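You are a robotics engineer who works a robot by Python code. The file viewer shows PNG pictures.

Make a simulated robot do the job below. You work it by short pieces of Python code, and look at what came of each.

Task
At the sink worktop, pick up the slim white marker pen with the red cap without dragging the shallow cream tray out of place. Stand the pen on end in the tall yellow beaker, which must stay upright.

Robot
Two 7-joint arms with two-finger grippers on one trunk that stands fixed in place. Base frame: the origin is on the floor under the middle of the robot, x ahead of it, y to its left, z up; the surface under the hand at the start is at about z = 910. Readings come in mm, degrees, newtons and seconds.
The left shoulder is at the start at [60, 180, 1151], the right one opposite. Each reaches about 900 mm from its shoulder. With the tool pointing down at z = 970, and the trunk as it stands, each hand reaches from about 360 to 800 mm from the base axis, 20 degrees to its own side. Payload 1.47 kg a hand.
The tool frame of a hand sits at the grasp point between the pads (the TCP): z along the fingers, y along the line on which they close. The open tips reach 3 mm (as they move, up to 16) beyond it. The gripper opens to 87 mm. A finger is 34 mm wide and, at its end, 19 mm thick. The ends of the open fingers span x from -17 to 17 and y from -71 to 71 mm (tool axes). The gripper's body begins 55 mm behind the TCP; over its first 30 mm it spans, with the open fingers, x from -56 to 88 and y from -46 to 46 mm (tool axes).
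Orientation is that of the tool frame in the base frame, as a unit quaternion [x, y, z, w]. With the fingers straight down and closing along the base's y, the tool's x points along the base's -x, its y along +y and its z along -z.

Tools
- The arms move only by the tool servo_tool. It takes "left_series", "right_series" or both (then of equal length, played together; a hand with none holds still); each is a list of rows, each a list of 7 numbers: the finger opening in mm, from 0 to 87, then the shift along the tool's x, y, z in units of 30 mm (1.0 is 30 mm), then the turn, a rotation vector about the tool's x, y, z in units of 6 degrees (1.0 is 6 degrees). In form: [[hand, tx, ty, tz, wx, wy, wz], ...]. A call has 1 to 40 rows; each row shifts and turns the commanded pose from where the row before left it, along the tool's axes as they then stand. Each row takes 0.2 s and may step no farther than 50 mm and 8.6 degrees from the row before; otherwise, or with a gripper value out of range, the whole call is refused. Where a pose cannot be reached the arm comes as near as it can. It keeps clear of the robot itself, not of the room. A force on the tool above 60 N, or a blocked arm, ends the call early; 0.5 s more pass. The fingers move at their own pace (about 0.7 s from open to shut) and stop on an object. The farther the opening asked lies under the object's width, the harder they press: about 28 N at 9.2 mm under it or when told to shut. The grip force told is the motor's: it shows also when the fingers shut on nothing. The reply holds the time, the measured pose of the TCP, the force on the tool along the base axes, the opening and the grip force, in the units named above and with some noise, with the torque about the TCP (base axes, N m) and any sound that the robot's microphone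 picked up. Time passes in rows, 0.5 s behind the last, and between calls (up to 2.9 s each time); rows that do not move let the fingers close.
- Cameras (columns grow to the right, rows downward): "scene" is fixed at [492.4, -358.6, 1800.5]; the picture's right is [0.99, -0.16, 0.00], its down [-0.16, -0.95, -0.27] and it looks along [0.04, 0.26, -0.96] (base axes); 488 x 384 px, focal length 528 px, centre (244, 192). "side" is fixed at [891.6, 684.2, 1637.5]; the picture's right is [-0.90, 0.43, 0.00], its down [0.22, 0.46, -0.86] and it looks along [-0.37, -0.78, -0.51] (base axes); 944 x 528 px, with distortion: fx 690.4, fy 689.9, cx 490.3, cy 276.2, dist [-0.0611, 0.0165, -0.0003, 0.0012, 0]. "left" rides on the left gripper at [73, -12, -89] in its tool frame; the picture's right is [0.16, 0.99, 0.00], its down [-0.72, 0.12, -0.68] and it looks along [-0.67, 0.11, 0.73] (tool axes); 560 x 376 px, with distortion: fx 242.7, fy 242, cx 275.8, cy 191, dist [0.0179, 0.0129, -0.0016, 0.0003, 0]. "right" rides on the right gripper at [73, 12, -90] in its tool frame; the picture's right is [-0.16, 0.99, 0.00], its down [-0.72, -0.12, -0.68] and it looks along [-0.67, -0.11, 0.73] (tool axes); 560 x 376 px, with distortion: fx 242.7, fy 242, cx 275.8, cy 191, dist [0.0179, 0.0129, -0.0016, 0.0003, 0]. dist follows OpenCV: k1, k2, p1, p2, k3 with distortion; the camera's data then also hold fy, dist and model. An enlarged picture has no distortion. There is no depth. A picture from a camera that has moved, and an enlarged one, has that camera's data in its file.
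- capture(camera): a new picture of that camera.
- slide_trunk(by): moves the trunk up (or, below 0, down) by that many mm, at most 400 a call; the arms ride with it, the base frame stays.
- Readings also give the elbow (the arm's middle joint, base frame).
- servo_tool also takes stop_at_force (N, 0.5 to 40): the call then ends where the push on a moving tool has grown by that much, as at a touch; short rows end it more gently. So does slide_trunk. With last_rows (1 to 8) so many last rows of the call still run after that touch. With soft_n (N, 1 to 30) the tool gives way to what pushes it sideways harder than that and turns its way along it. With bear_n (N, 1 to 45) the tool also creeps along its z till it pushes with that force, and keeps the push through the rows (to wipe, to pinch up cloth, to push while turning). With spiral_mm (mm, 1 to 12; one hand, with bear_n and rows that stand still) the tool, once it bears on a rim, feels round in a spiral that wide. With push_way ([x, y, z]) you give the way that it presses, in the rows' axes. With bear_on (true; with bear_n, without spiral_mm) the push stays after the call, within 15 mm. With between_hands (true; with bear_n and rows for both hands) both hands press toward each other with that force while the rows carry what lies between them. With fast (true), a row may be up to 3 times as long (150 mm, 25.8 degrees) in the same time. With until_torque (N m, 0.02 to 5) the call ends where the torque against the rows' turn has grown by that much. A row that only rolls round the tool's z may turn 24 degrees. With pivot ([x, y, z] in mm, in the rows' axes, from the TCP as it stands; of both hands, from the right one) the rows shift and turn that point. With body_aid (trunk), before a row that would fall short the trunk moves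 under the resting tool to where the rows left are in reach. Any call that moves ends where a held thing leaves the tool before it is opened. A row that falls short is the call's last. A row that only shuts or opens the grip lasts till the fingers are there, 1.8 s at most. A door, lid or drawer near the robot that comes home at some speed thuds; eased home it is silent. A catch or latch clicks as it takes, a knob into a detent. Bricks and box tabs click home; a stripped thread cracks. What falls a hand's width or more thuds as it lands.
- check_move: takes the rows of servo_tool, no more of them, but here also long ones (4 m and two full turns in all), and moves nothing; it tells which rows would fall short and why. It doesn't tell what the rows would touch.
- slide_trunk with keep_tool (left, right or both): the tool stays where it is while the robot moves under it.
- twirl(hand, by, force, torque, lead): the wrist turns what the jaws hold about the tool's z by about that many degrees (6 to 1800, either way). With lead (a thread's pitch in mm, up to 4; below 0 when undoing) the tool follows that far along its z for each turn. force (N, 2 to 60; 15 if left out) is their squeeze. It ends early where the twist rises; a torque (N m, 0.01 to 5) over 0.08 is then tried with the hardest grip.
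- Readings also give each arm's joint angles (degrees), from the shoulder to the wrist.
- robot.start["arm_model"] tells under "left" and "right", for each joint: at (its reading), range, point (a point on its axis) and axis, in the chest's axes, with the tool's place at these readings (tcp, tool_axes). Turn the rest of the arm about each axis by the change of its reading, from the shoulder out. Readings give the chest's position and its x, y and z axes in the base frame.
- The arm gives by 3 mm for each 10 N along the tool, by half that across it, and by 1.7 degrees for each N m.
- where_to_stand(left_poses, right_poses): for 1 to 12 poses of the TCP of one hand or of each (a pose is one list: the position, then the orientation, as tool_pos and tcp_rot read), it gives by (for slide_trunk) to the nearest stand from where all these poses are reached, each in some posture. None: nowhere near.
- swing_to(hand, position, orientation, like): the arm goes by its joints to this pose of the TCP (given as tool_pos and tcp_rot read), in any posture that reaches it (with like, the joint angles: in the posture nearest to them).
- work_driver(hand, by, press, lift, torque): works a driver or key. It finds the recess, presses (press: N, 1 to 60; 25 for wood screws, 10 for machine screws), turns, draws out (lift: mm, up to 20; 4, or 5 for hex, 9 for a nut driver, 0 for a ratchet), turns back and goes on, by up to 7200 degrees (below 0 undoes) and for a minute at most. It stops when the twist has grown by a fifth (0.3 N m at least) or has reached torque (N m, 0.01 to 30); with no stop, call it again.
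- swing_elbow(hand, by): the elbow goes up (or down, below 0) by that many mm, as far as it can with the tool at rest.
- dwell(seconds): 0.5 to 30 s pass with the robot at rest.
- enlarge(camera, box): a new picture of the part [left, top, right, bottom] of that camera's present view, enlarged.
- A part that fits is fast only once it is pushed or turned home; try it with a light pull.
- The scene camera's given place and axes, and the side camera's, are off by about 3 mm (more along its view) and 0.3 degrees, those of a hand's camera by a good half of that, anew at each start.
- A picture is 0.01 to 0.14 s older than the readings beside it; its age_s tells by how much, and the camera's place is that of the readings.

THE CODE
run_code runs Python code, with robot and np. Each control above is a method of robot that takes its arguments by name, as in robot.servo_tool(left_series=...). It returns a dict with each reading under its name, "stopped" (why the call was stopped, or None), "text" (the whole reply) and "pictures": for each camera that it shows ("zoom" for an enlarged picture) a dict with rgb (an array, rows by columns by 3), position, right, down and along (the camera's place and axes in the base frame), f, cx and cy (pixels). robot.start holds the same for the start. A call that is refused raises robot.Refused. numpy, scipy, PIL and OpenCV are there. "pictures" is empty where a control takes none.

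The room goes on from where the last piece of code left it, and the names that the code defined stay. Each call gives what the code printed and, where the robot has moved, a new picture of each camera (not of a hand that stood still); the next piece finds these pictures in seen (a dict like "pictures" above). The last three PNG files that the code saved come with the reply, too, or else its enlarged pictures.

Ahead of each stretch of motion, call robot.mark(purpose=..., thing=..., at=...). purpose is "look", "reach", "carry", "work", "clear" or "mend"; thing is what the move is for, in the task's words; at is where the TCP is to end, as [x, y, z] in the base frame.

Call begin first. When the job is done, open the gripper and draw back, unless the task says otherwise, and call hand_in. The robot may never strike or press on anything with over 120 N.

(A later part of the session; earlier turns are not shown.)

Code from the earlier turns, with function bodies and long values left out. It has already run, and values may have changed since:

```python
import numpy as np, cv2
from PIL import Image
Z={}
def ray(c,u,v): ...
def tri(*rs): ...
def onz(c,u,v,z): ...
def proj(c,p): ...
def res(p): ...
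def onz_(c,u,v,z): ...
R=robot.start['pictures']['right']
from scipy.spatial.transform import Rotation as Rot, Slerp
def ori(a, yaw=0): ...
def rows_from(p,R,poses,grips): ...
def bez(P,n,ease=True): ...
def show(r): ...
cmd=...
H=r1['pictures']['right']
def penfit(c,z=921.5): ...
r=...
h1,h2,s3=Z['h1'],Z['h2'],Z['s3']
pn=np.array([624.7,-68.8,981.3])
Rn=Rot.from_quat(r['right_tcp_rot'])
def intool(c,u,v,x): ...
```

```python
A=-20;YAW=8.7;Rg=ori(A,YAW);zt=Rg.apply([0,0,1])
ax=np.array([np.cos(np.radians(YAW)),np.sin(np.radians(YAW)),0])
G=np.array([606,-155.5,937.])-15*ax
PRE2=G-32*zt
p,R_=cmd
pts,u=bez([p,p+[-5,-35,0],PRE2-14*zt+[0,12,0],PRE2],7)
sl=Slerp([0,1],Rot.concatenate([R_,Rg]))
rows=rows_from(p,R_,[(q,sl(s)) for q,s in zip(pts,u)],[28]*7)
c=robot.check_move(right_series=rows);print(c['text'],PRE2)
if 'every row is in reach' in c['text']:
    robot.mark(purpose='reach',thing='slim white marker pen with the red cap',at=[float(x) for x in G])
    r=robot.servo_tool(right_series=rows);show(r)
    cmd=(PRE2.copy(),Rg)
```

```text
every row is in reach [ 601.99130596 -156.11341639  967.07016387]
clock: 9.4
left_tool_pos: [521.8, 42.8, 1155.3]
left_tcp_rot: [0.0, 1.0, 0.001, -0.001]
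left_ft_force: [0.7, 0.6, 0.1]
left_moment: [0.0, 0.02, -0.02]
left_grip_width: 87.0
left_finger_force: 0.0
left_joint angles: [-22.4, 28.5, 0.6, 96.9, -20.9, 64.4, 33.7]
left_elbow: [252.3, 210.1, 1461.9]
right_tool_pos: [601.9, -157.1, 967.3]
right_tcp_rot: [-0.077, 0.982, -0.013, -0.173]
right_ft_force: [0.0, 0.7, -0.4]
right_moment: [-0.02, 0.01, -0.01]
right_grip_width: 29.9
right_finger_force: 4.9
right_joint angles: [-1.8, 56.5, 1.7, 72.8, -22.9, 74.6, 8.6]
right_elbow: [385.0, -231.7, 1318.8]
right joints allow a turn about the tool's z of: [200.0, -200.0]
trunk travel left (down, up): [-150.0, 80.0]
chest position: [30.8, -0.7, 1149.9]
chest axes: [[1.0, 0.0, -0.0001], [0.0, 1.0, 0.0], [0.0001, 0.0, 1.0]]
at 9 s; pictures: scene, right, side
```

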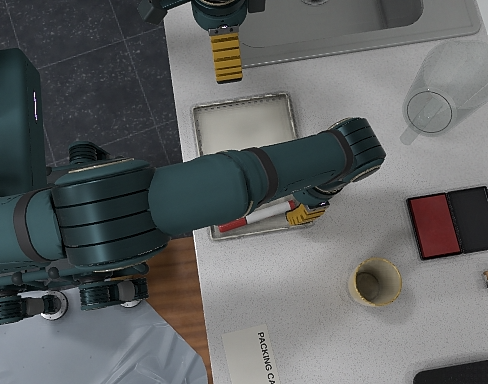

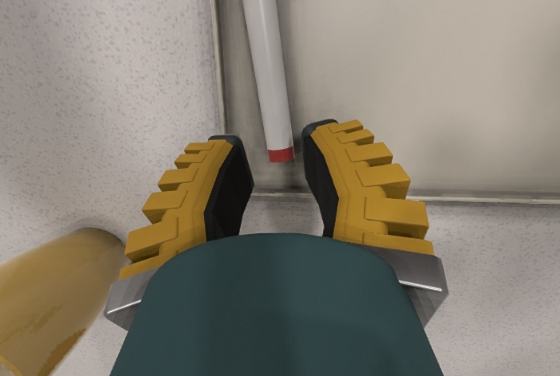

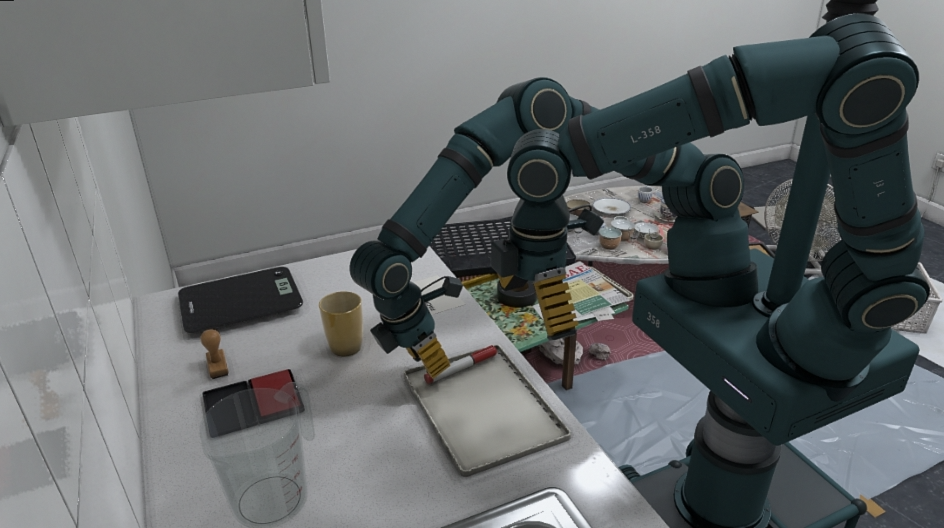

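```python
H2=seen['right']
Z['h3']=robot.enlarge(camera='right',box=[190,100,350,210])['pictures']['zoom']
Z['h4']=robot.enlarge(camera='right',box=[150,0,400,168])['pictures']['zoom']
Z['d4']=robot.enlarge(camera='side',box=[385,325,505,400])['pictures']['zoom']
for k in ['h3','h4','d4']:
    v=Z[k];print(k,v['rgb'].shape,{a:b for a,b in v.items() if a!='rgb'})
```

```text
h3 (375, 560, 3) {'position': array([ 563.1, -151.9, 1076.7]), 'right': array([-0.006 ,  0.9985, -0.0545]), 'down': array([0.9201, 0.0268, 0.3906]), 'along': array([ 0.3914, -0.0478, -0.919 ]), 'f': 829.1, 'cx': 299.6, 'cy': 310.4, 'age_s': 0.044}
h4 (375, 560, 3) {'position': array([ 563.1, -151.9, 1076.7]), 'right': array([-0.006 ,  0.9985, -0.0545]), 'down': array([0.9201, 0.0268, 0.3906]), 'along': array([ 0.3914, -0.0478, -0.919 ]), 'f': 547.1, 'cx': 281.8, 'cy': 423.6, 'age_s': 0.044}
d4 (523, 944, 3) {'position': array([ 891.6,  684.2, 1637.5]), 'right': array([-0.9034,  0.4288,  0.    ]), 'down': array([ 0.2189,  0.4612, -0.8598]), 'along': array([-0.3687, -0.7768, -0.5106]), 'f': 4779.8, 'cx': 787.2, 'cy': -338.1, 'age_s': 0.024}
at 9 s; pictures: 038_zoom.png, 039_zoom.png, 040_zoom.png
```

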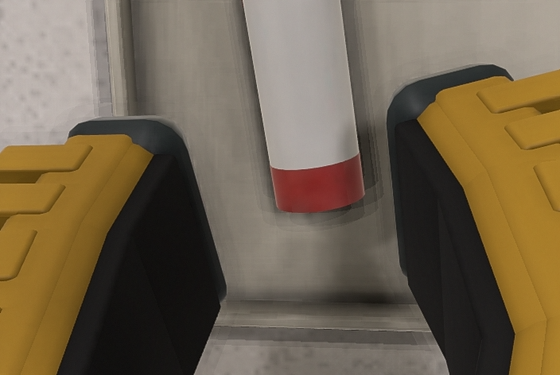

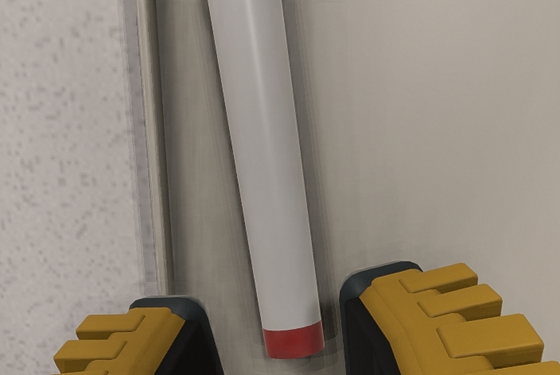

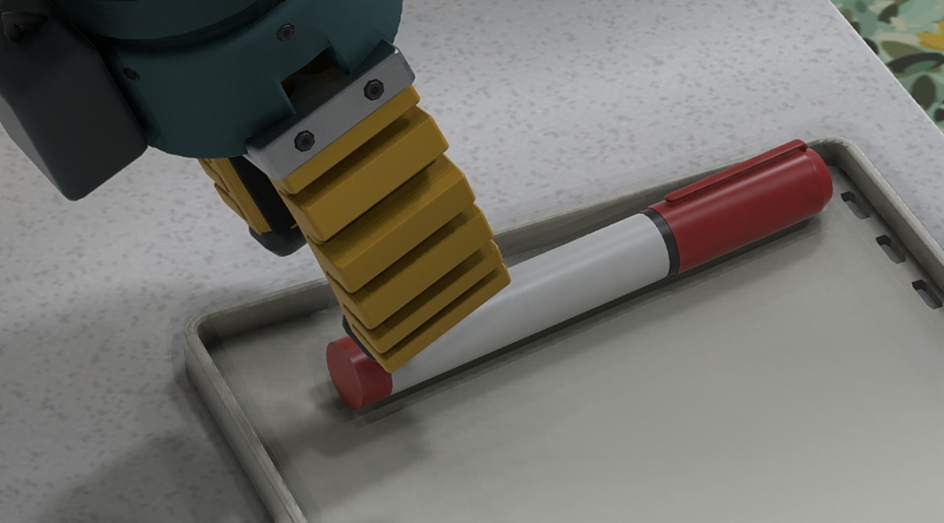

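```python
h3,h4,d4=Z['h3'],Z['h4'],Z['d4']
def plane(c,a,b):
    o,d1=ray(c,*a);_,d2=ray(c,*b);n=np.cross(d1,d2);n/=np.linalg.norm(n)
    if n[1]<0:n=-n
    return o,n
pl=[plane(Z['hp2'],(80,13),(206,288)),plane(Z['hp2'],(140,4),(254,275)),plane(h4,(208,0),(266,352)),plane(h4,(281,0),(325,346))]
pl2=[plane(h1,(131,0),(223,196)),plane(h1,(240,0),(313,170)),plane(h3,(242,0),(276,205)),plane(h3,(339,0),(365,195))]
for P in (pl,pl2):
  for x in (600,580):
    Am=np.array([[n[1],n[2],-s] for (o,n),s in zip(P,(1,-1,1,-1))]);b=np.array([n@o-n[0]*x for o,n in P])
    sol=np.linalg.lstsq(Am,b,rcond=None)[0];print(x,sol.round(2),(Am@sol-b).round(2))
print('tail',tri(ray(h1,268,184),ray(h3,320.5,200)), tri(ray(h1,268,184),ray(h3,320.5,200),ray(d4,345,376)))
# rim outer top edge of right wall
P=[plane(h1,(17,0),(118,295)),plane(h4,(138,0),(160,290))]
Am=np.array([[n[1],n[2]] for o,n in P]);b=np.array([n@o-n[0]*590 for o,n in P]);print('rim outer',np.linalg.solve(Am,b))
P=[plane(h1,(30,0),(131,290)),plane(h4,(146,0),(167,290))]
Am=np.array([[n[1],n[2]] for o,n in P]);b=np.array([n@o-n[0]*590 for o,n in P]);print('rim inner',np.linalg.solve(Am,b))
P=[plane(h1,(58,0),(148,265)),plane(h4,(156,0),(174,290))]
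Am=np.array([[n[1],n[2]] for o,n in P]);b=np.array([n@o-n[0]*590 for o,n in P]);print('floor edge',np.linalg.solve(Am,b))
pn=np.array(r['right_tool_pos']);Rn=Rot.from_quat(r['right_tcp_rot'])
for n,q,x in [('L tip inner',(178,128),17),('L tip mid',(130,119),17),('L tip outer',(70,130),17),('L far',(227,293),-17),('R tip inner',(393,95),17),('R tip mid',(450,69),17),('R outer',(508,70),17),('R far',(401,272),-17)]:
    print(n,intool(h3,*q,x))
for q in [(473,263),(78,320)]: print('rib',intool(h4,*q,17),intool(h4,*q,16))
print('rib corner 3d',[Rn.inv().apply(tri(ray(h4,474,266),ray(d4,509,280))[0]-pn)],tri(ray(h4,474,266),ray(d4,509,280))[1])
print('rib side',intool(d4,509,281,17),intool(d4,391,372,-17),'far tip',intool(d4,283,256,-17))
print('pen tail in tool',Rn.inv().apply(tri(ray(h1,268,184),ray(h3,320.5,200))[0]-pn))
for z in (919,922,925):print(z,onz(d4,345,376,z),onz(h3,320.5,200,z))
```

```text
600 [-157.02  921.19    8.52] [-0.09  0.09  0.09 -0.09]
580 [-160.2   920.9     8.54] [-0.04  0.04  0.04 -0.04]
600 [-157.1   921.01    8.56] [-0.03  0.03  0.03 -0.03]
580 [-160.34  920.97    8.54] [ 0.05 -0.05 -0.05  0.05]
tail (array([ 605. , -155.8,  923. ]), [0.6, 0.6]) (array([ 606.3, -156.9,  918.8]), [1.9, 0.9, 1.3])
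rim outer [-194.94323047  920.76782669]
rim inner [-193.32454003  919.25028596]
floor edge [-193.01138988  912.35065248]
L tip inner [ 17.  -14.8  10.8]
L tip mid [ 17.  -22.3  15.3]
L tip outer [ 17.  -31.1  14.7]
L far [-17.  -15.7  14.6]
R tip inner [17.  14.9 11.3]
R tip mid [17.  23.1 16.2]
R outer [17.  30.5 13.6]
R far [-17.   13.6  14.6]
rib [17.  40.6 11.2] [16.  41.1 13. ]
rib [ 17.  -42.1  11.3] [ 16.  -43.1  13.1]
rib corner 3d [array([15.39304044, 39.98379419, 10.32475221])] [1.5, 1.5]
rib side [17.  26.7 23.2] [-17.   25.4  24.9] far tip [-17.  -22.9  21.8]
pen tail in tool [-18.2037162    0.7524138   40.51973087]
919 [ 607.8 -156.3  919. ] [ 606.7 -156.1  919. ]
922 [ 609.  -152.8  922. ] [ 605.9 -156.1  922. ]
925 [ 610.2 -149.3  925. ] [ 605. -156.  925.]
at 9 s; pictures: none, as the robot has not moved
```

```python
A=-15;YAW=9.0;Rg2=ori(A,YAW)
ax=np.array([np.cos(np.radians(YAW)),np.sin(np.radians(YAW)),0]);lat=np.array([-ax[1],ax[0],0])
on=np.array([606.2,-156.0,0])-17*ax
G=on+7.5*lat+[0,0,933.0]
p,R_=cmd
W=[p+(on+[0,0,945]+2*lat+3*ax-p)*s for s in (0.12,0.32,0.55,0.78,1.0)]+[on+[0,0,941]+3*lat+1.5*ax,on+[0,0,937.5]+5*lat+0.5*ax,on+[0,0,934.8]+7*lat,G]
sl=Slerp([0,1],Rot.concatenate([R_,Rg2]))
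poses=[(q,sl(min(1,(i+1)/5))) for i,q in enumerate(W)]
rows=rows_from(p,R_,poses,[28]*len(W))
c=robot.check_move(right_series=rows);print(c['text'],G)
robot.mark(purpose='reach',thing='slim white marker pen with the red cap',at=[float(x) for x in G])
r=robot.servo_tool(right_series=rows,stop_at_force=4)
print(r['stopped'],{k:v for k,v in r.items() if k.startswith('right')})
cmd=(G.copy(),Rg2)
if r['stopped'] is None:
    r=robot.servo_tool(right_series=[[0,0,0,0,0,0,0]]);show(r)
```

```text
every row is in reach [ 588.23603972 -151.25172335  933.        ]
None {'right_tool_pos': [588.1, -151.0, 933.2], 'right_tcp_rot': [-0.077, 0.988, -0.009, -0.131], 'right_ft_force': [0.4, 0.3, -0.7], 'right_moment': [0.0, 0.02, 0.01], 'right_grip_width': 29.9, 'right_finger_force': 4.4, 'right_joint angles': [-0.7, 55.3, 2.3, 81.3, -25.7, 62.9, 11.9], 'right_elbow': [380.5, -235.1, 1319.2], "right joints allow a turn about the tool's z of": [200.0, -200.0]}
clock: 12.6
left_tool_pos: [521.4, 42.9, 1155.4]
left_tcp_rot: [0.0, 1.0, 0.001, -0.001]
left_ft_force: [-0.8, 0.2, -0.3]
left_mean force: [-0.1, 0.3, -0.05]
left_moment: [-0.01, -0.01, -0.03]
left_grip_width: 87.0
left_finger_force: 0.0
left_joint angles: [-22.4, 28.6, 0.6, 96.9, -20.9, 64.3, 33.7]
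left_elbow: [250.0, 209.4, 1461.3]
right_tool_pos: [587.9, -151.9, 934.1]
right_tcp_rot: [-0.077, 0.988, -0.009, -0.13]
right_ft_force: [1.0, 0.1, 4.8]
right_mean force: [0.54, 0.03, 2.45]
right_moment: [0.02, 0.0, 0.02]
right_grip_width: 3.3
right_finger_force: 30.2
right_joint angles: [-0.8, 55.2, 2.4, 81.2, -25.7, 63.1, 11.9]
right_elbow: [379.8, -235.4, 1318.4]
right joints allow a turn about the tool's z of: [200.0, -200.0]
trunk travel left (down, up): [-150.0, 80.0]
chest position: [30.5, -0.6, 1150.4]
chest axes: [[1.0, 0.0, 0.0002], [0.0, 1.0, -0.0001], [-0.0002, 0.0001, 1.0]]
at 13 s; pictures: scene, right, side
```

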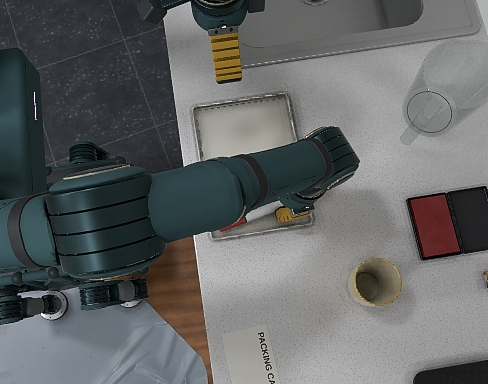

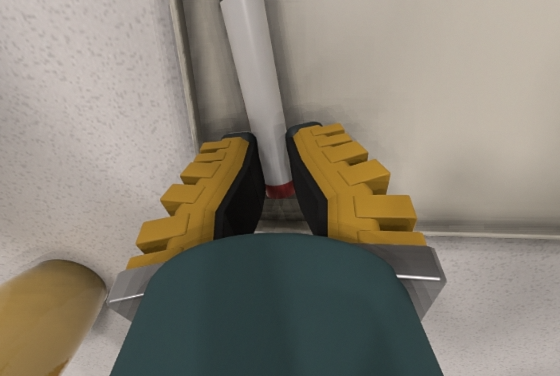

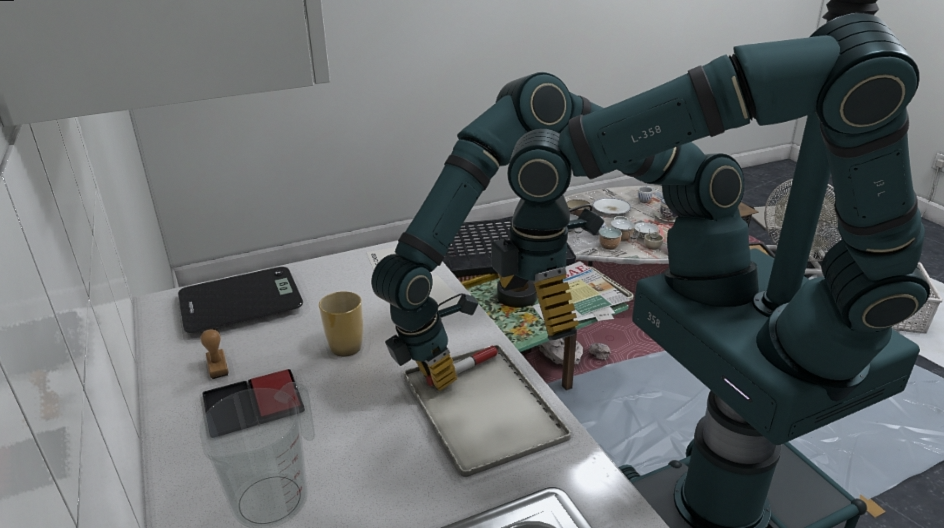

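```python
Z['h5']=robot.enlarge(camera='right',box=[185,110,375,240])['pictures']['zoom']
Z['d5']=robot.enlarge(camera='side',box=[395,335,505,400])['pictures']['zoom']
Z['s5']=robot.enlarge(camera='scene',box=[205,170,325,250])['pictures']['zoom']
for k in ['h5','d5','s5']:
    v=Z[k];print(k,v['rgb'].shape,{a:b for a,b in v.items() if a!='rgb'})
```

```text
h5 (375, 560, 3) {'position': array([ 541.7, -147.1, 1041.6]), 'right': array([-0.0012,  0.9993, -0.0371]), 'down': array([0.8829, 0.0185, 0.4692]), 'along': array([ 0.4696, -0.0322, -0.8823]), 'f': 700.6, 'cx': 268.0, 'cy': 233.5, 'age_s': 0.041}
d5 (523, 944, 3) {'position': array([ 891.6,  684.2, 1637.5]), 'right': array([-0.9034,  0.4288,  0.    ]), 'down': array([ 0.2189,  0.4612, -0.8598]), 'along': array([-0.3687, -0.7768, -0.5106]), 'f': 5512.8, 'cx': 795.4, 'cy': -470.1, 'age_s': 0.055}
s5 (384, 488, 3) {'position': array([ 492.4, -358.6, 1800.5]), 'right': array([ 0.987, -0.161,  0.   ]), 'down': array([-0.1552, -0.9511, -0.2671]), 'along': array([ 0.043 ,  0.2637, -0.9637]), 'f': 2145.2, 'cx': 158.6, 'cy': 118.8, 'age_s': 0.055}
at 13 s; pictures: 045_zoom.png, 046_zoom.png, 047_zoom.png
```

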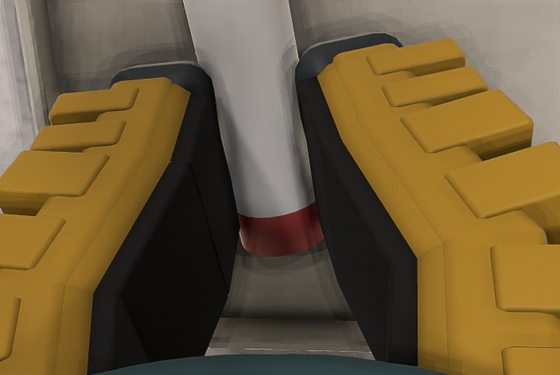

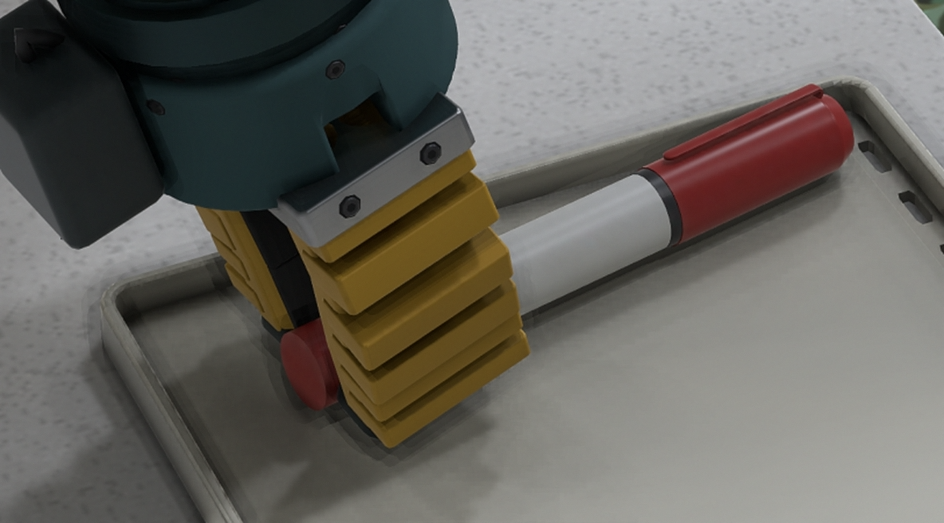

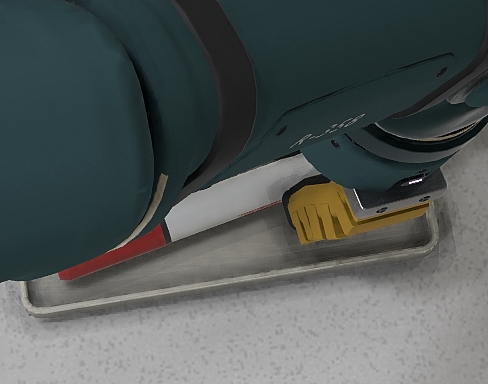

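```python
p,R_=cmd
UP=p+[2,0,50]
pts,u=bez([p,UP],5)
rows=rows_from(p,R_,[(q,R_) for q in pts],[0]*5)
robot.mark(purpose='carry',thing='slim white marker pen with the red cap',at=[690.,-310.,1033.])
r=robot.servo_tool(right_series=rows)
print(r['stopped'],{k:v for k,v in r.items() if k.startswith('right')})
cmd=(UP.copy(),R_)
Z['h6']=robot.enlarge(camera='right',box=[120,0,450,222])['pictures']['zoom']
Z['d6']=robot.enlarge(camera='side',box=[385,305,515,385])['pictures']['zoom']
for k in ['h6','d6']:
    v=Z[k];print(k,v['rgb'].shape,{a:b for a,b in v.items() if a!='rgb'})
```

```text
None {'right_tool_pos': [589.9, -150.5, 983.0], 'right_tcp_rot': [-0.078, 0.988, -0.008, -0.131], 'right_ft_force': [-0.6, 0.3, 0.1], 'right_moment': [0.02, -0.03, 0.0], 'right_grip_width': 0.8, 'right_finger_force': 29.4, 'right_joint angles': [-2.1, 50.6, 3.0, 81.7, -24.4, 67.5, 11.4], 'right_elbow': [365.2, -236.1, 1346.9], "right joints allow a turn about the tool's z of": [200.0, -200.0]}
h6 (375, 560, 3) {'position': array([ 540.2, -147.3, 1090. ]), 'right': array([-0.0024,  0.9993, -0.0379]), 'down': array([0.8831, 0.0198, 0.4687]), 'along': array([ 0.4691, -0.0323, -0.8826]), 'f': 416.0, 'cx': 264.9, 'cy': 322.1, 'age_s': 0.031}
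d6 (523, 944, 3) {'position': array([ 891.6,  684.2, 1637.5]), 'right': array([-0.9034,  0.4288,  0.    ]), 'down': array([ 0.2189,  0.4612, -0.8598]), 'along': array([-0.3687, -0.7768, -0.5106]), 'f': 4489.2, 'cx': 735.1, 'cy': -187.5, 'age_s': 0.045}
at 14 s; pictures: scene, right, side, 049_zoom.png, 050_zoom.png
```

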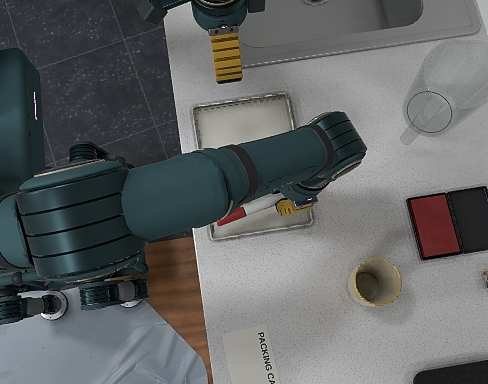

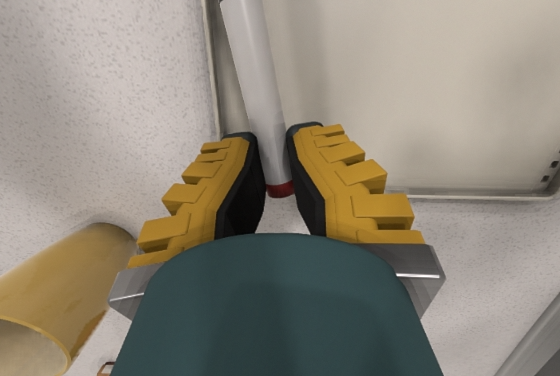

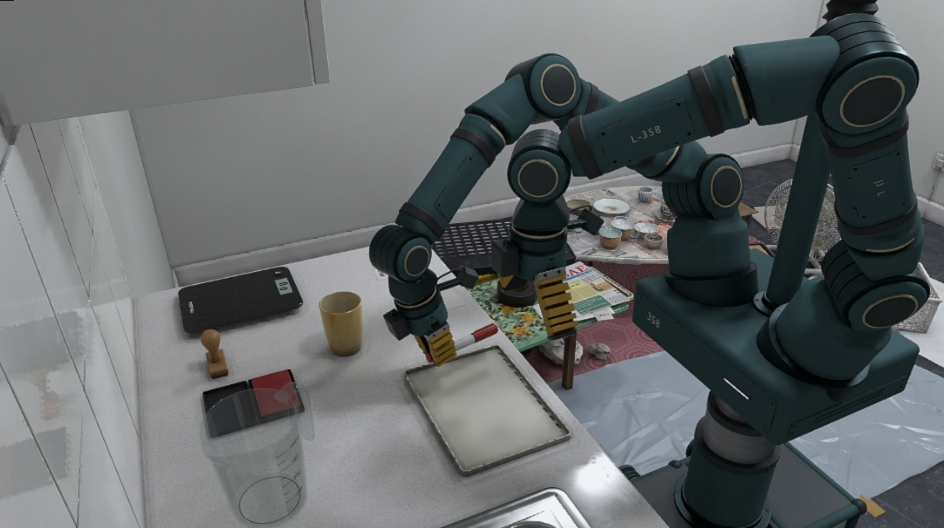

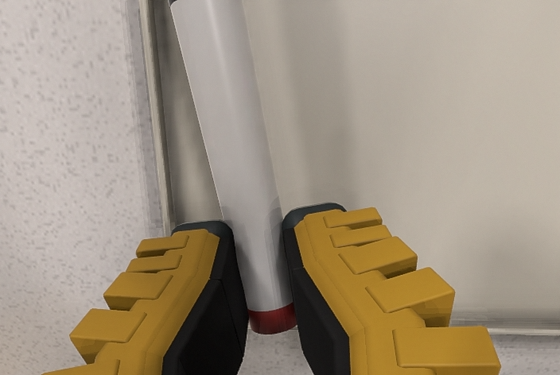

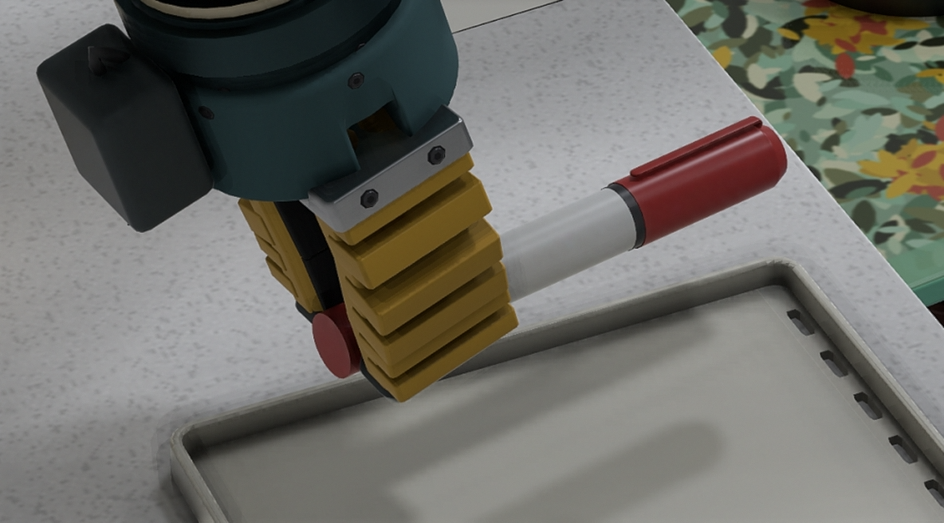

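```python
h6,d6=Z['h6'],Z['d6'];H3=seen['right']
pn=np.array(r['right_tool_pos']);Rn=Rot.from_quat(r['right_tcp_rot'])
def shifted(c,d):
    c=dict(c);c['position']=np.array(c['position'])+d;return c
# offsets of the fixed cameras against the hand camera, from the resting pen's tail
T=np.array([606.2,-156.0,921.0])
o,d=ray(d4,345,376);dD=(T-o)-d*((T-o)@d)
o,d=ray(s3,237,204);dS=(T-o)-d*((T-o)@d)
print('dD',dD,'dS',dS)
P=[plane(h6,(171,8),(218,215)),plane(h6,(242,0),(282,205))]
d6s=shifted(d6,dD)
def pl_any(c,a,b):
    o,d1=ray(c,*a);_,d2=ray(c,*b);n=np.cross(d1,d2);return o,n/np.linalg.norm(n)
nm=P[0][1]+P[1][1];nm/=np.linalg.norm(nm);om=P[0][0]
def hit(c,u,v):
    o,d=ray(c,u,v);return o+d*((om-o)@nm)/(d@nm)
tail=hit(d6s,331,345);band=hit(d6s,621,217);cape=hit(d6s,772,152)
print(tail,band,cape,np.linalg.norm(cape-tail))
for x in (600,530):
    Am=np.array([[n[1],n[2]] for o,n in P]);b=np.array([n@o-n[0]*x+s*8.55 for (o,n),s in zip(P,(1,-1))]);print(x,np.linalg.solve(Am,b))
print('tail by hand',onz(h6,274,325,tail[2]))
tail_t=Rn.inv().apply(tail-pn);cap_t=Rn.inv().apply(cape-pn);print(tail_t,cap_t)
print('beaker rim',tri(ray(shifted(Z['sb'],dS),246,188),ray(shifted(Z['db'],dD),459,139)), tri(ray(shifted(Z['sb'],dS),246,188),ray(shifted(Z['db'],dD),459,139),ray(R,344,185)))
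def draw(c,C,rad,box,k,extra=()):
    im=cv2.resize(np.ascontiguousarray(c['rgb'][box[1]:box[3],box[0]:box[2]]),None,fx=k,fy=k,interpolation=cv2.INTER_CUBIC)
    for CC,rr in [(C,rad),*extra]:
        for t in np.linspace(0,2*np.pi,40):
            q=proj(c,np.array(CC)+rr*np.array([np.cos(t),np.sin(t),0]))
            cv2.circle(im,(int((q[0]-box[0]+.5)*k),int((q[1]-box[1]+.5)*k)),1,(255,0,0),-1)
    return im
B=np.array([697.5,-312.5,1003.])
a=draw(H3,B,36,[0,206,170,376],3,[([B[0],B[1],910],27)]);b=draw(R,B,36,[300,130,385,215],6,[([B[0],B[1],910],27)])
Image.fromarray(np.hstack([a,b])).save('bk.png')
```

```text
dD [-1.87020432 -0.49480086  1.31752913] dS [-6.17692558 -1.92444886 -1.29204635]
[ 603.52093098 -149.13788585  968.12647104] [ 518.47374879 -165.97981049  969.13773943] [ 471.39154444 -175.37249484  969.11647871] 134.71232167093024
600 [-147.43346891  988.40095547]
530 [-163.70420714  968.94218211]
tail by hand [ 606.  -148.7  968.1]
[-17.0653273   -0.85259687  10.80067878] [113.16633103  -6.10678577  44.85237887]
beaker rim (array([ 698.1, -312.7, 1002.9]), [1.1, 1.1]) (array([ 698.2, -312.8, 1003. ]), [1.2, 1.0, 0.3])
at 14 s; pictures: bk.png
```

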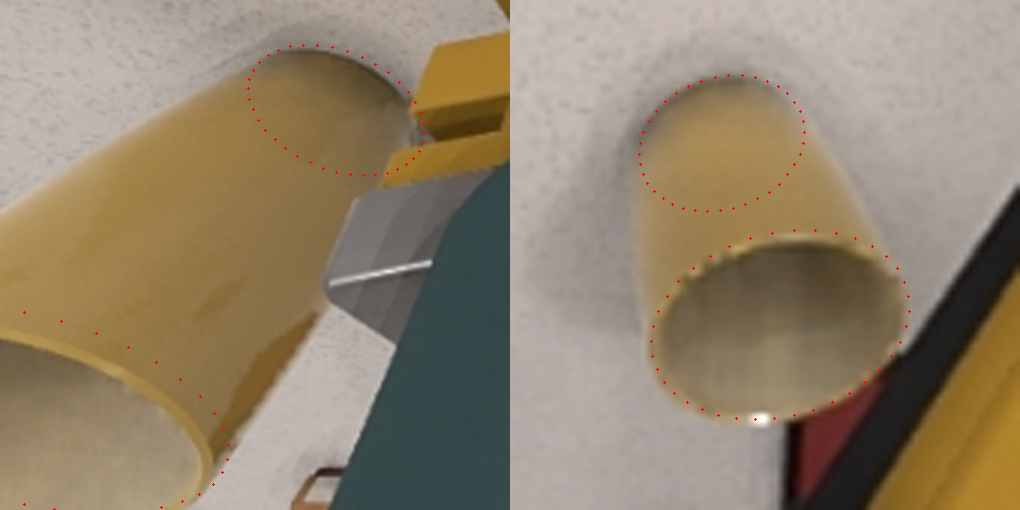

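```python
B=np.array([699.5,-313.0]);
tail_t=np.array([-18.3,-0.8,10.3]);dir_t=np.array([130.2,-5.25,34.05]);dir_t/=np.linalg.norm(dir_t);cap_t=tail_t+134.7*dir_t
def upright(Rr,dt):
    v=Rr.apply(dt);a=np.cross(v,[0,0,-1]);return Rot.from_rotvec(a/np.linalg.norm(a)*np.arctan2(np.linalg.norm(a),-v[2]))*Rr
Rf=upright(ori(75,-8),dir_t)
F=np.array([*B,1026.])-Rf.apply(cap_t)
END=np.array([*B,915.])-Rf.apply(cap_t)
p,R_=cmd
n=18
pts,u=bez([p,p+[8,-8,95],F+[-35,45,12],F],n)
sl=Slerp([0,1],Rot.concatenate([R_,Rf]))
poses=[(q,sl(s)) for q,s in zip(pts,u)]
for q,Q in poses:
    c_=q+Q.apply(cap_t);print(q.round(0),c_.round(0),round(np.linalg.norm(c_[:2]-B)))
rows=rows_from(p,R_,poses,[0]*n)
print(max(np.linalg.norm(x[4:])*6 for x in rows),END)
c=robot.check_move(right_series=rows+rows_from(F,Rf,[(END,Rf)],[0]));print(c['text'])
```

```text
[ 590. -151.  985.] [ 473. -176.  970.] 264
[ 591. -152.  992.] [ 475. -176.  972.] 263
[ 592. -154. 1002.] [ 477. -177.  975.] 261
[ 595. -158. 1016.] [ 482. -179.  979.] 256
[ 598. -163. 1031.] [ 489. -182.  983.] 248
[ 603. -171. 1047.] [ 499. -188.  987.] 236
[ 608. -182. 1064.] [ 513. -196.  992.] 220
[ 615. -194. 1081.] [ 529. -206.  997.] 201
[ 623. -208. 1096.] [ 548. -218. 1002.] 178
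[ 631. -223. 1110.] [ 570. -231. 1007.] 154
[ 640. -238. 1122.] [ 592. -245. 1012.] 127
[ 649. -254. 1132.] [ 615. -259. 1017.] 100
[ 658. -269. 1139.] [ 636. -273. 1021.] 75
[ 666. -282. 1144.] [ 657. -286. 1024.] 51
[ 674. -294. 1146.] [ 674. -297. 1026.] 30
[ 680. -302. 1147.] [ 688. -306. 1027.] 14
[ 684. -308. 1146.] [ 696. -311. 1026.] 4
[ 685. -310. 1146.] [ 700. -313. 1026.] 0
7.629714423105987 [ 685.23981846 -309.59600013 1034.6441039 ]
every row is in reach
at 14 s; pictures: scene, side
```

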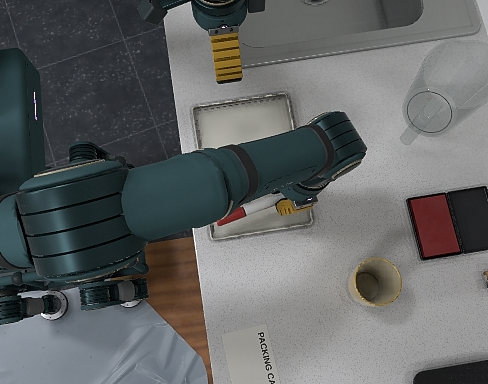

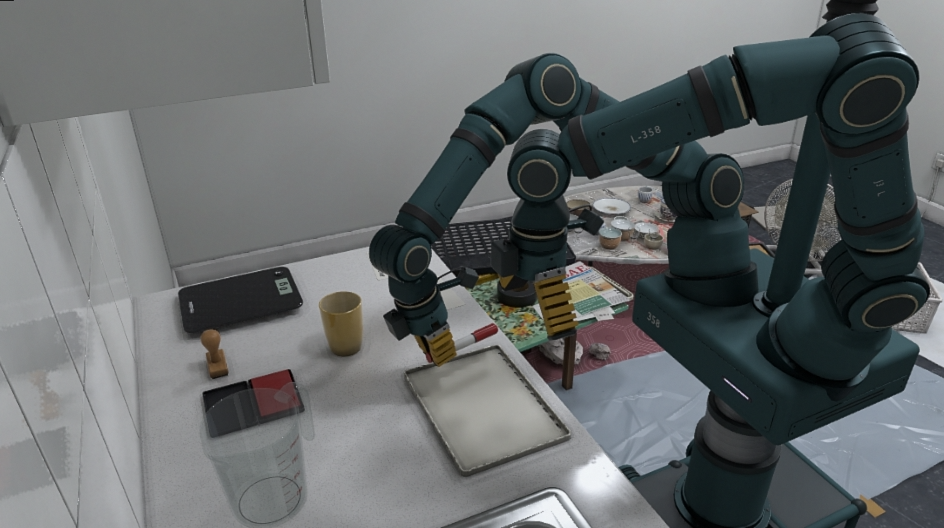

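```python
robot.mark(purpose='carry',thing='slim white marker pen to the tall yellow beaker',at=[float(x) for x in END])
r=robot.servo_tool(right_series=rows)
print(r['stopped'],{k:v for k,v in r.items() if k.startswith('right')},r['chest position'])
cmd=(F.copy(),Rf)
Z['d7']=robot.enlarge(camera='side',box=[230,175,470,365])['pictures']['zoom']
Z['s7']=robot.enlarge(camera='scene',box=[335,250,435,330])['pictures']['zoom']
Z['h7']=robot.enlarge(camera='right',box=[120,0,450,222])['pictures']['zoom']
for k in ['d7','s7','h7']:
    v=Z[k];print(k,v['rgb'].shape,{a:b for a,b in v.items() if a!='rgb'})
```

```text
None {'right_tool_pos': [685.4, -309.7, 1147.0], 'right_tcp_rot': [0.068, 0.789, -0.028, 0.61], 'right_ft_force': [0.8, 0.0, -0.7], 'right_moment': [0.0, 0.02, -0.01], 'right_grip_width': 0.9, 'right_finger_force': 30.2, 'right_joint angles': [-40.5, 54.9, -74.4, 111.7, -22.2, -46.9, 48.7], 'right_elbow': [314.3, -87.4, 1397.3], "right joints allow a turn about the tool's z of": [330.0, -290.0]} [30.8, -0.8, 1150.0]
d7 (523, 944, 3) {'position': array([ 891.6,  684.2, 1637.5]), 'right': array([-0.9034,  0.4288,  0.    ]), 'down': array([ 0.2189,  0.4612, -0.8598]), 'along': array([-0.3687, -0.7768, -0.5106]), 'f': 1878.5, 'cx': 857.6, 'cy': 278.4, 'age_s': 0.047}
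s7 (384, 488, 3) {'position': array([ 492.4, -358.6, 1800.5]), 'right': array([ 0.987, -0.161,  0.   ]), 'down': array([-0.1552, -0.9511, -0.2671]), 'along': array([ 0.043 ,  0.2637, -0.9637]), 'f': 2532.1, 'cx': -432.8, 'cy': -278.4, 'age_s': 0.047}
h7 (375, 560, 3) {'position': array([ 583. , -280.6, 1099.5]), 'right': array([0.1756, 0.966 , 0.19  ]), 'down': array([-0.4896, -0.0817,  0.8682]), 'along': array([ 0.8541, -0.2455,  0.4585]), 'f': 416.0, 'cx': 264.9, 'cy': 322.1, 'age_s': 0.033}
at 18 s; pictures: scene, right, side, 055_zoom.png, 056_zoom.png, 057_zoom.png
```

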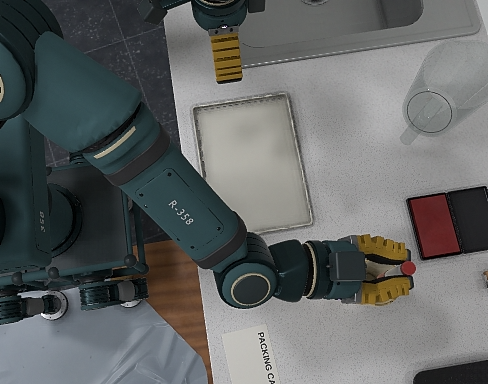

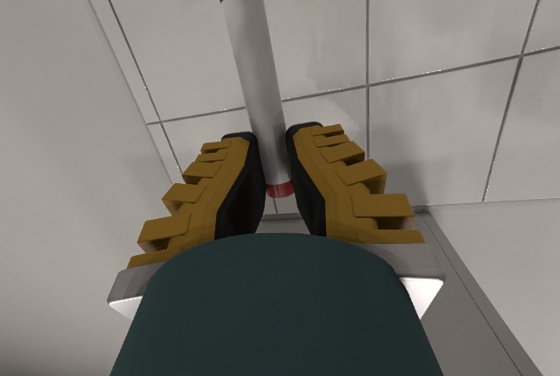

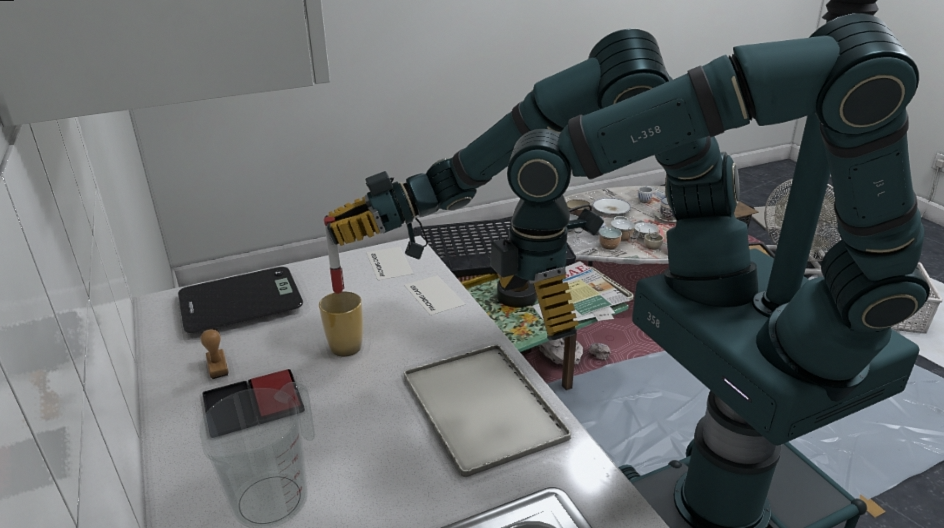

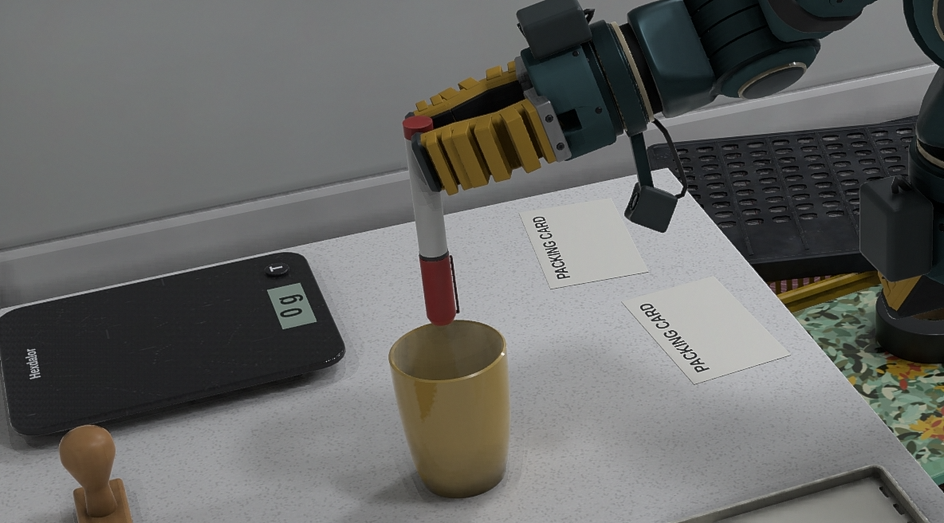

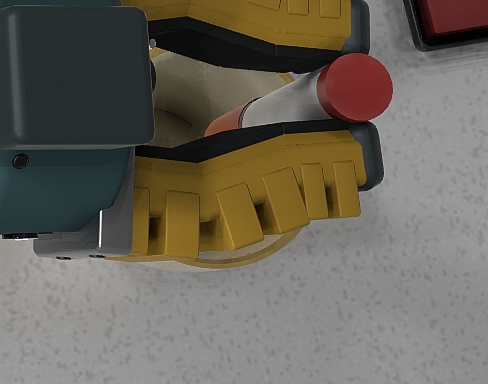

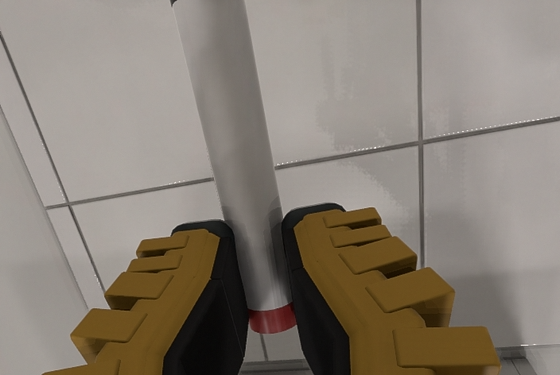

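```python
Z['d8']=robot.enlarge(camera='side',box=[270,205,410,305])['pictures']['zoom']
d7,s7,d8=Z['d7'],Z['s7'],Z['d8']
top=tri(ray(s7,360,88),ray(d7,417.5,122));print('top',top)
print('band',tri(ray(s7,274,135),ray(d7,433.5,254)))
im=d8['rgb'].copy()
for z in np.arange(1025,1165,5):
    q=proj(d8,[top[0][0],top[0][1],z]);cv2.circle(im,(int(q[0]),int(q[1])),1,(0,255,0),-1)
im2=cv2.resize(s7['rgb'],None,fx=2,fy=2,interpolation=cv2.INTER_CUBIC)
t0=onz_(s7,360,88,top[0][2])
for z,rr in [(top[0][2],8.5),(top[0][2]-87,8.5),(top[0][2]-133,9.3)]:
    for t in np.linspace(0,2*np.pi,40):
        q=2*proj(s7,[t0[0]+rr*np.cos(t),t0[1]+rr*np.sin(t),z]);cv2.circle(im2,(int(q[0]),int(q[1])),1,(0,255,0),-1)
Image.fromarray(im).save('v1.png');Image.fromarray(im2).save('v2.png')
```

```text
top (array([ 701.9, -310.1, 1161.1]), [0.7, 0.7])
band (array([ 703. , -312.3, 1072.3]), [1.3, 1.3])
at 18 s; pictures: v1.png, v2.png
```

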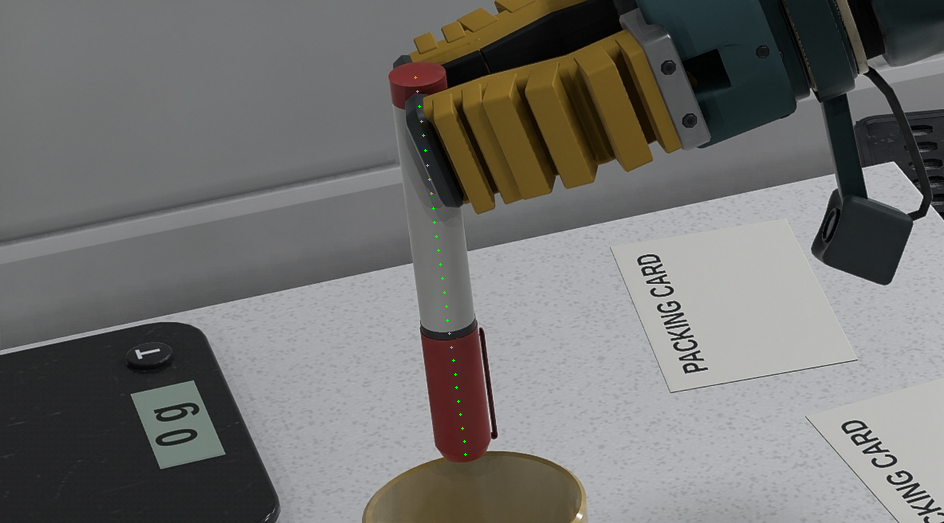

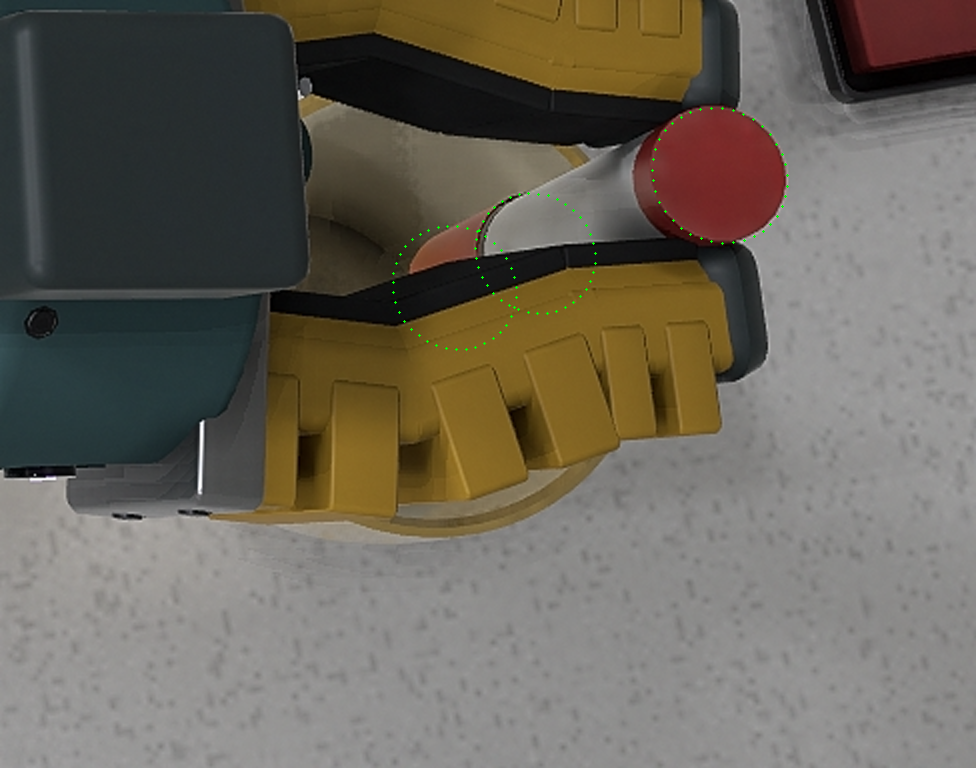

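```python
p,R_=cmd
M=p+[0,0,-95]
pts,u=bez([p,M],7)
robot.mark(purpose='carry',thing='slim white marker pen into the tall yellow beaker',at=[float(x) for x in END])
r=robot.servo_tool(right_series=rows_from(p,R_,[(q,R_) for q in pts],[0]*7))
print(r['stopped'],r['right_tool_pos'],r['right_ft_force'])
cmd=(M.copy(),R_)
if r['stopped'] is None:
    dz=np.cumsum([3,2.5,2,1.5]+[1.1]*11)
    r=robot.servo_tool(right_series=rows_from(M,R_,[(M-[0,0,d],R_) for d in dz],[0]*len(dz)),stop_at_force=2.2)
    print(r['text'])
    print('cap end',np.array(r['right_tool_pos'])+Rot.from_quat(r['right_tcp_rot']).apply(cap_t))
Z['d9']=robot.enlarge(camera='side',box=[270,250,450,365])['pictures']['zoom']
Z['s9']=robot.enlarge(camera='scene',box=[325,245,425,325])['pictures']['zoom']
```

```text
None [684.5, -310.2, 1052.9] [0.6, 0.5, -0.5]
clock: 23.3
left_tool_pos: [521.5, 42.9, 1155.4]
left_tcp_rot: [0.0, 1.0, 0.001, -0.001]
left_ft_force: [0.5, 0.2, 0.5]
left_moment: [0.02, -0.01, -0.05]
left_grip_width: 87.0
left_finger_force: 0.0
left_joint angles: [-22.4, 28.5, 0.6, 96.9, -20.9, 64.4, 33.7]
left_elbow: [249.7, 208.7, 1461.9]
right_tool_pos: [684.2, -310.3, 1035.3]
right_tcp_rot: [0.068, 0.789, -0.029, 0.61]
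right_ft_force: [0.0, -0.2, 0.4]
right_moment: [0.05, -0.04, -0.03]
right_grip_width: 0.9
right_finger_force: 30.2
right_joint angles: [-31.7, 67.7, -67.0, 111.1, -10.2, -57.5, 45.5]
right_elbow: [369.2, -82.5, 1317.2]
right joints allow a turn about the tool's z of: [320.0, -280.0]
trunk travel left (down, up): [-150.0, 80.0]
chest position: [30.6, -0.7, 1149.8]
chest axes: [[1.0, 0.0, 0.0001], [0.0, 1.0, 0.0], [-0.0001, 0.0, 1.0]]
stopped in row 13 (right hand): the force on the tool changed by as much as was asked; the commanded pose now lies on the row's line, as far along as the tool got
cap end [ 698.2522369  -313.94463511  915.63838182]
at 23 s; pictures: scene, right, side, 062_zoom.png, 063_zoom.png
```

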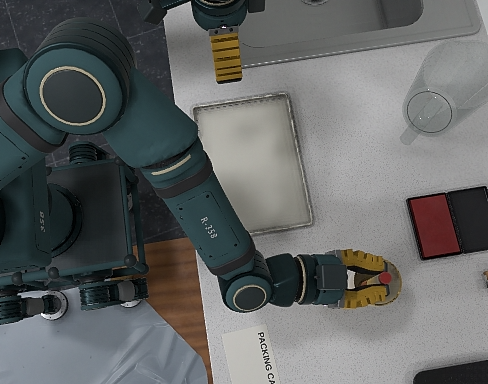

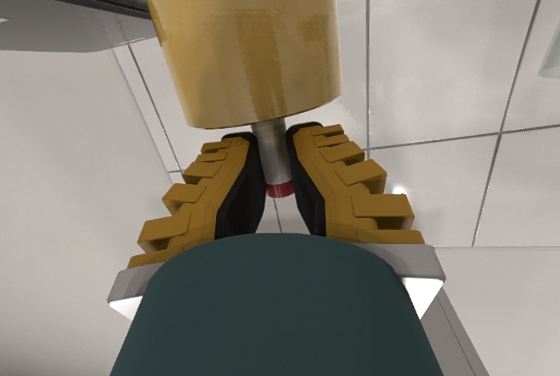

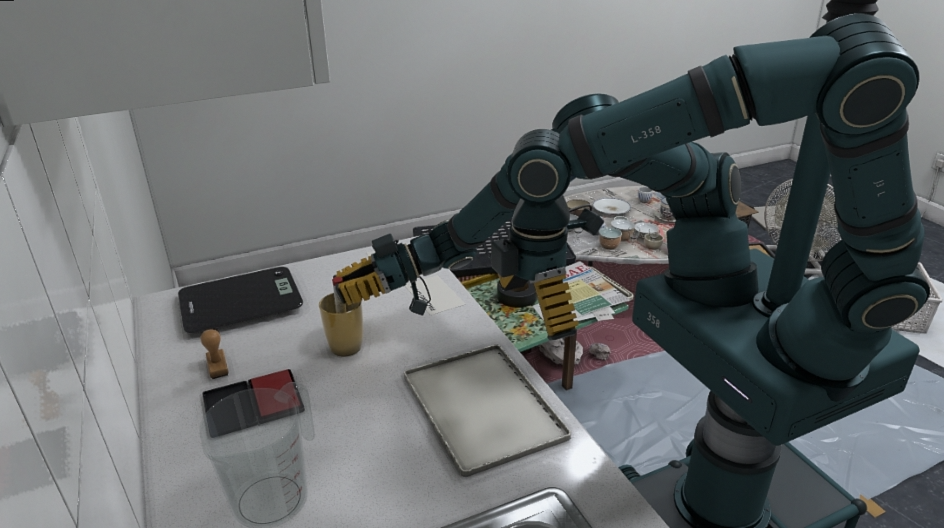

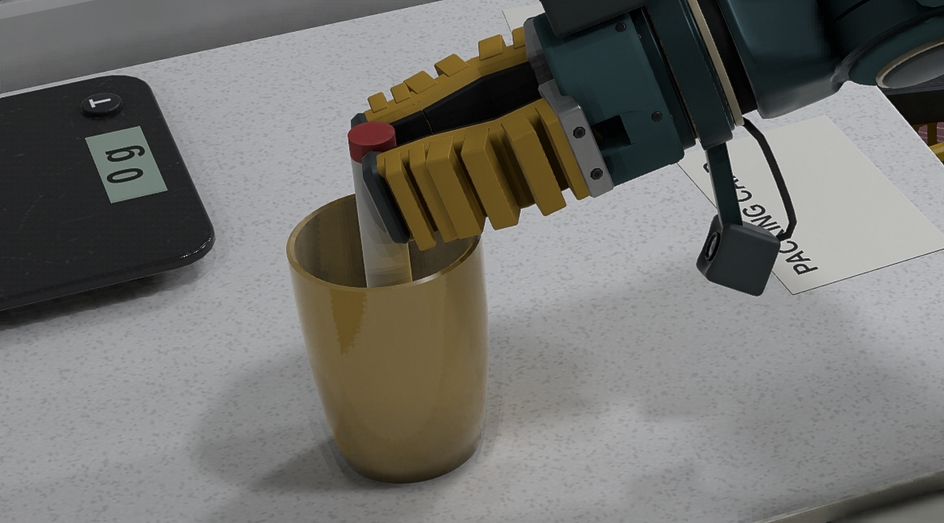

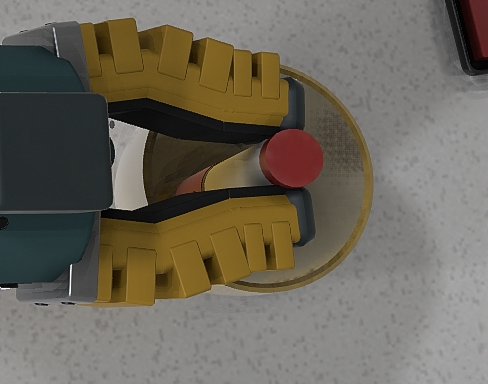

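```python
p=np.array(r['right_tool_pos']);R_=Rf;zt=R_.apply([0,0,1])
OUT=p-95*zt+[0,0,65]
robot.mark(purpose='clear',thing='slim white marker pen in the tall yellow beaker',at=[float(x) for x in OUT])
pts,u=bez([p,p-55*zt+[0,0,8],OUT],8)
rows=[[g,0,0,0,0,0,0] for g in (10,20,50)]+rows_from(p,R_,[(q,R_) for q in pts],[87]*8)
c=robot.check_move(right_series=rows);print(c['text'])
if 'every row is in reach' in c['text']:
    r=robot.servo_tool(right_series=rows);print(r['text'])
Z['d10']=robot.enlarge(camera='side',box=[270,250,450,365])['pictures']['zoom']
Z['s10']=robot.enlarge(camera='scene',box=[330,245,425,320])['pictures']['zoom']
```

```text
every row is in reach
clock: 27.1
left_tool_pos: [521.6, 42.8, 1155.5]
left_tcp_rot: [0.0, 1.0, 0.001, -0.001]
left_ft_force: [0.5, -0.6, -0.1]
left_moment: [-0.02, 0.0, -0.02]
left_grip_width: 87.0
left_finger_force: 0.1
left_joint angles: [-22.4, 28.5, 0.6, 96.8, -20.8, 64.4, 33.7]
left_elbow: [249.7, 208.7, 1461.9]
right_tool_pos: [596.5, -295.8, 1125.6]
right_tcp_rot: [0.069, 0.789, -0.029, 0.61]
right_ft_force: [-0.4, 0.5, -0.5]
right_moment: [0.02, 0.0, 0.01]
right_grip_width: 86.9
right_finger_force: 0.1
right_joint angles: [-47.7, 53.5, -78.7, 130.2, -19.0, -58.6, 43.4]
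right_elbow: [286.8, -69.4, 1412.4]
right joints allow a turn about the tool's z of: [320.0, -280.0]
trunk travel left (down, up): [-150.0, 80.0]
chest position: [30.6, -0.7, 1149.8]
chest axes: [[1.0, 0.0, 0.0001], [0.0, 1.0, 0.0], [-0.0001, 0.0, 1.0]]
at 27 s; pictures: scene, right, side, 067_zoom.png, 068_zoom.png
```

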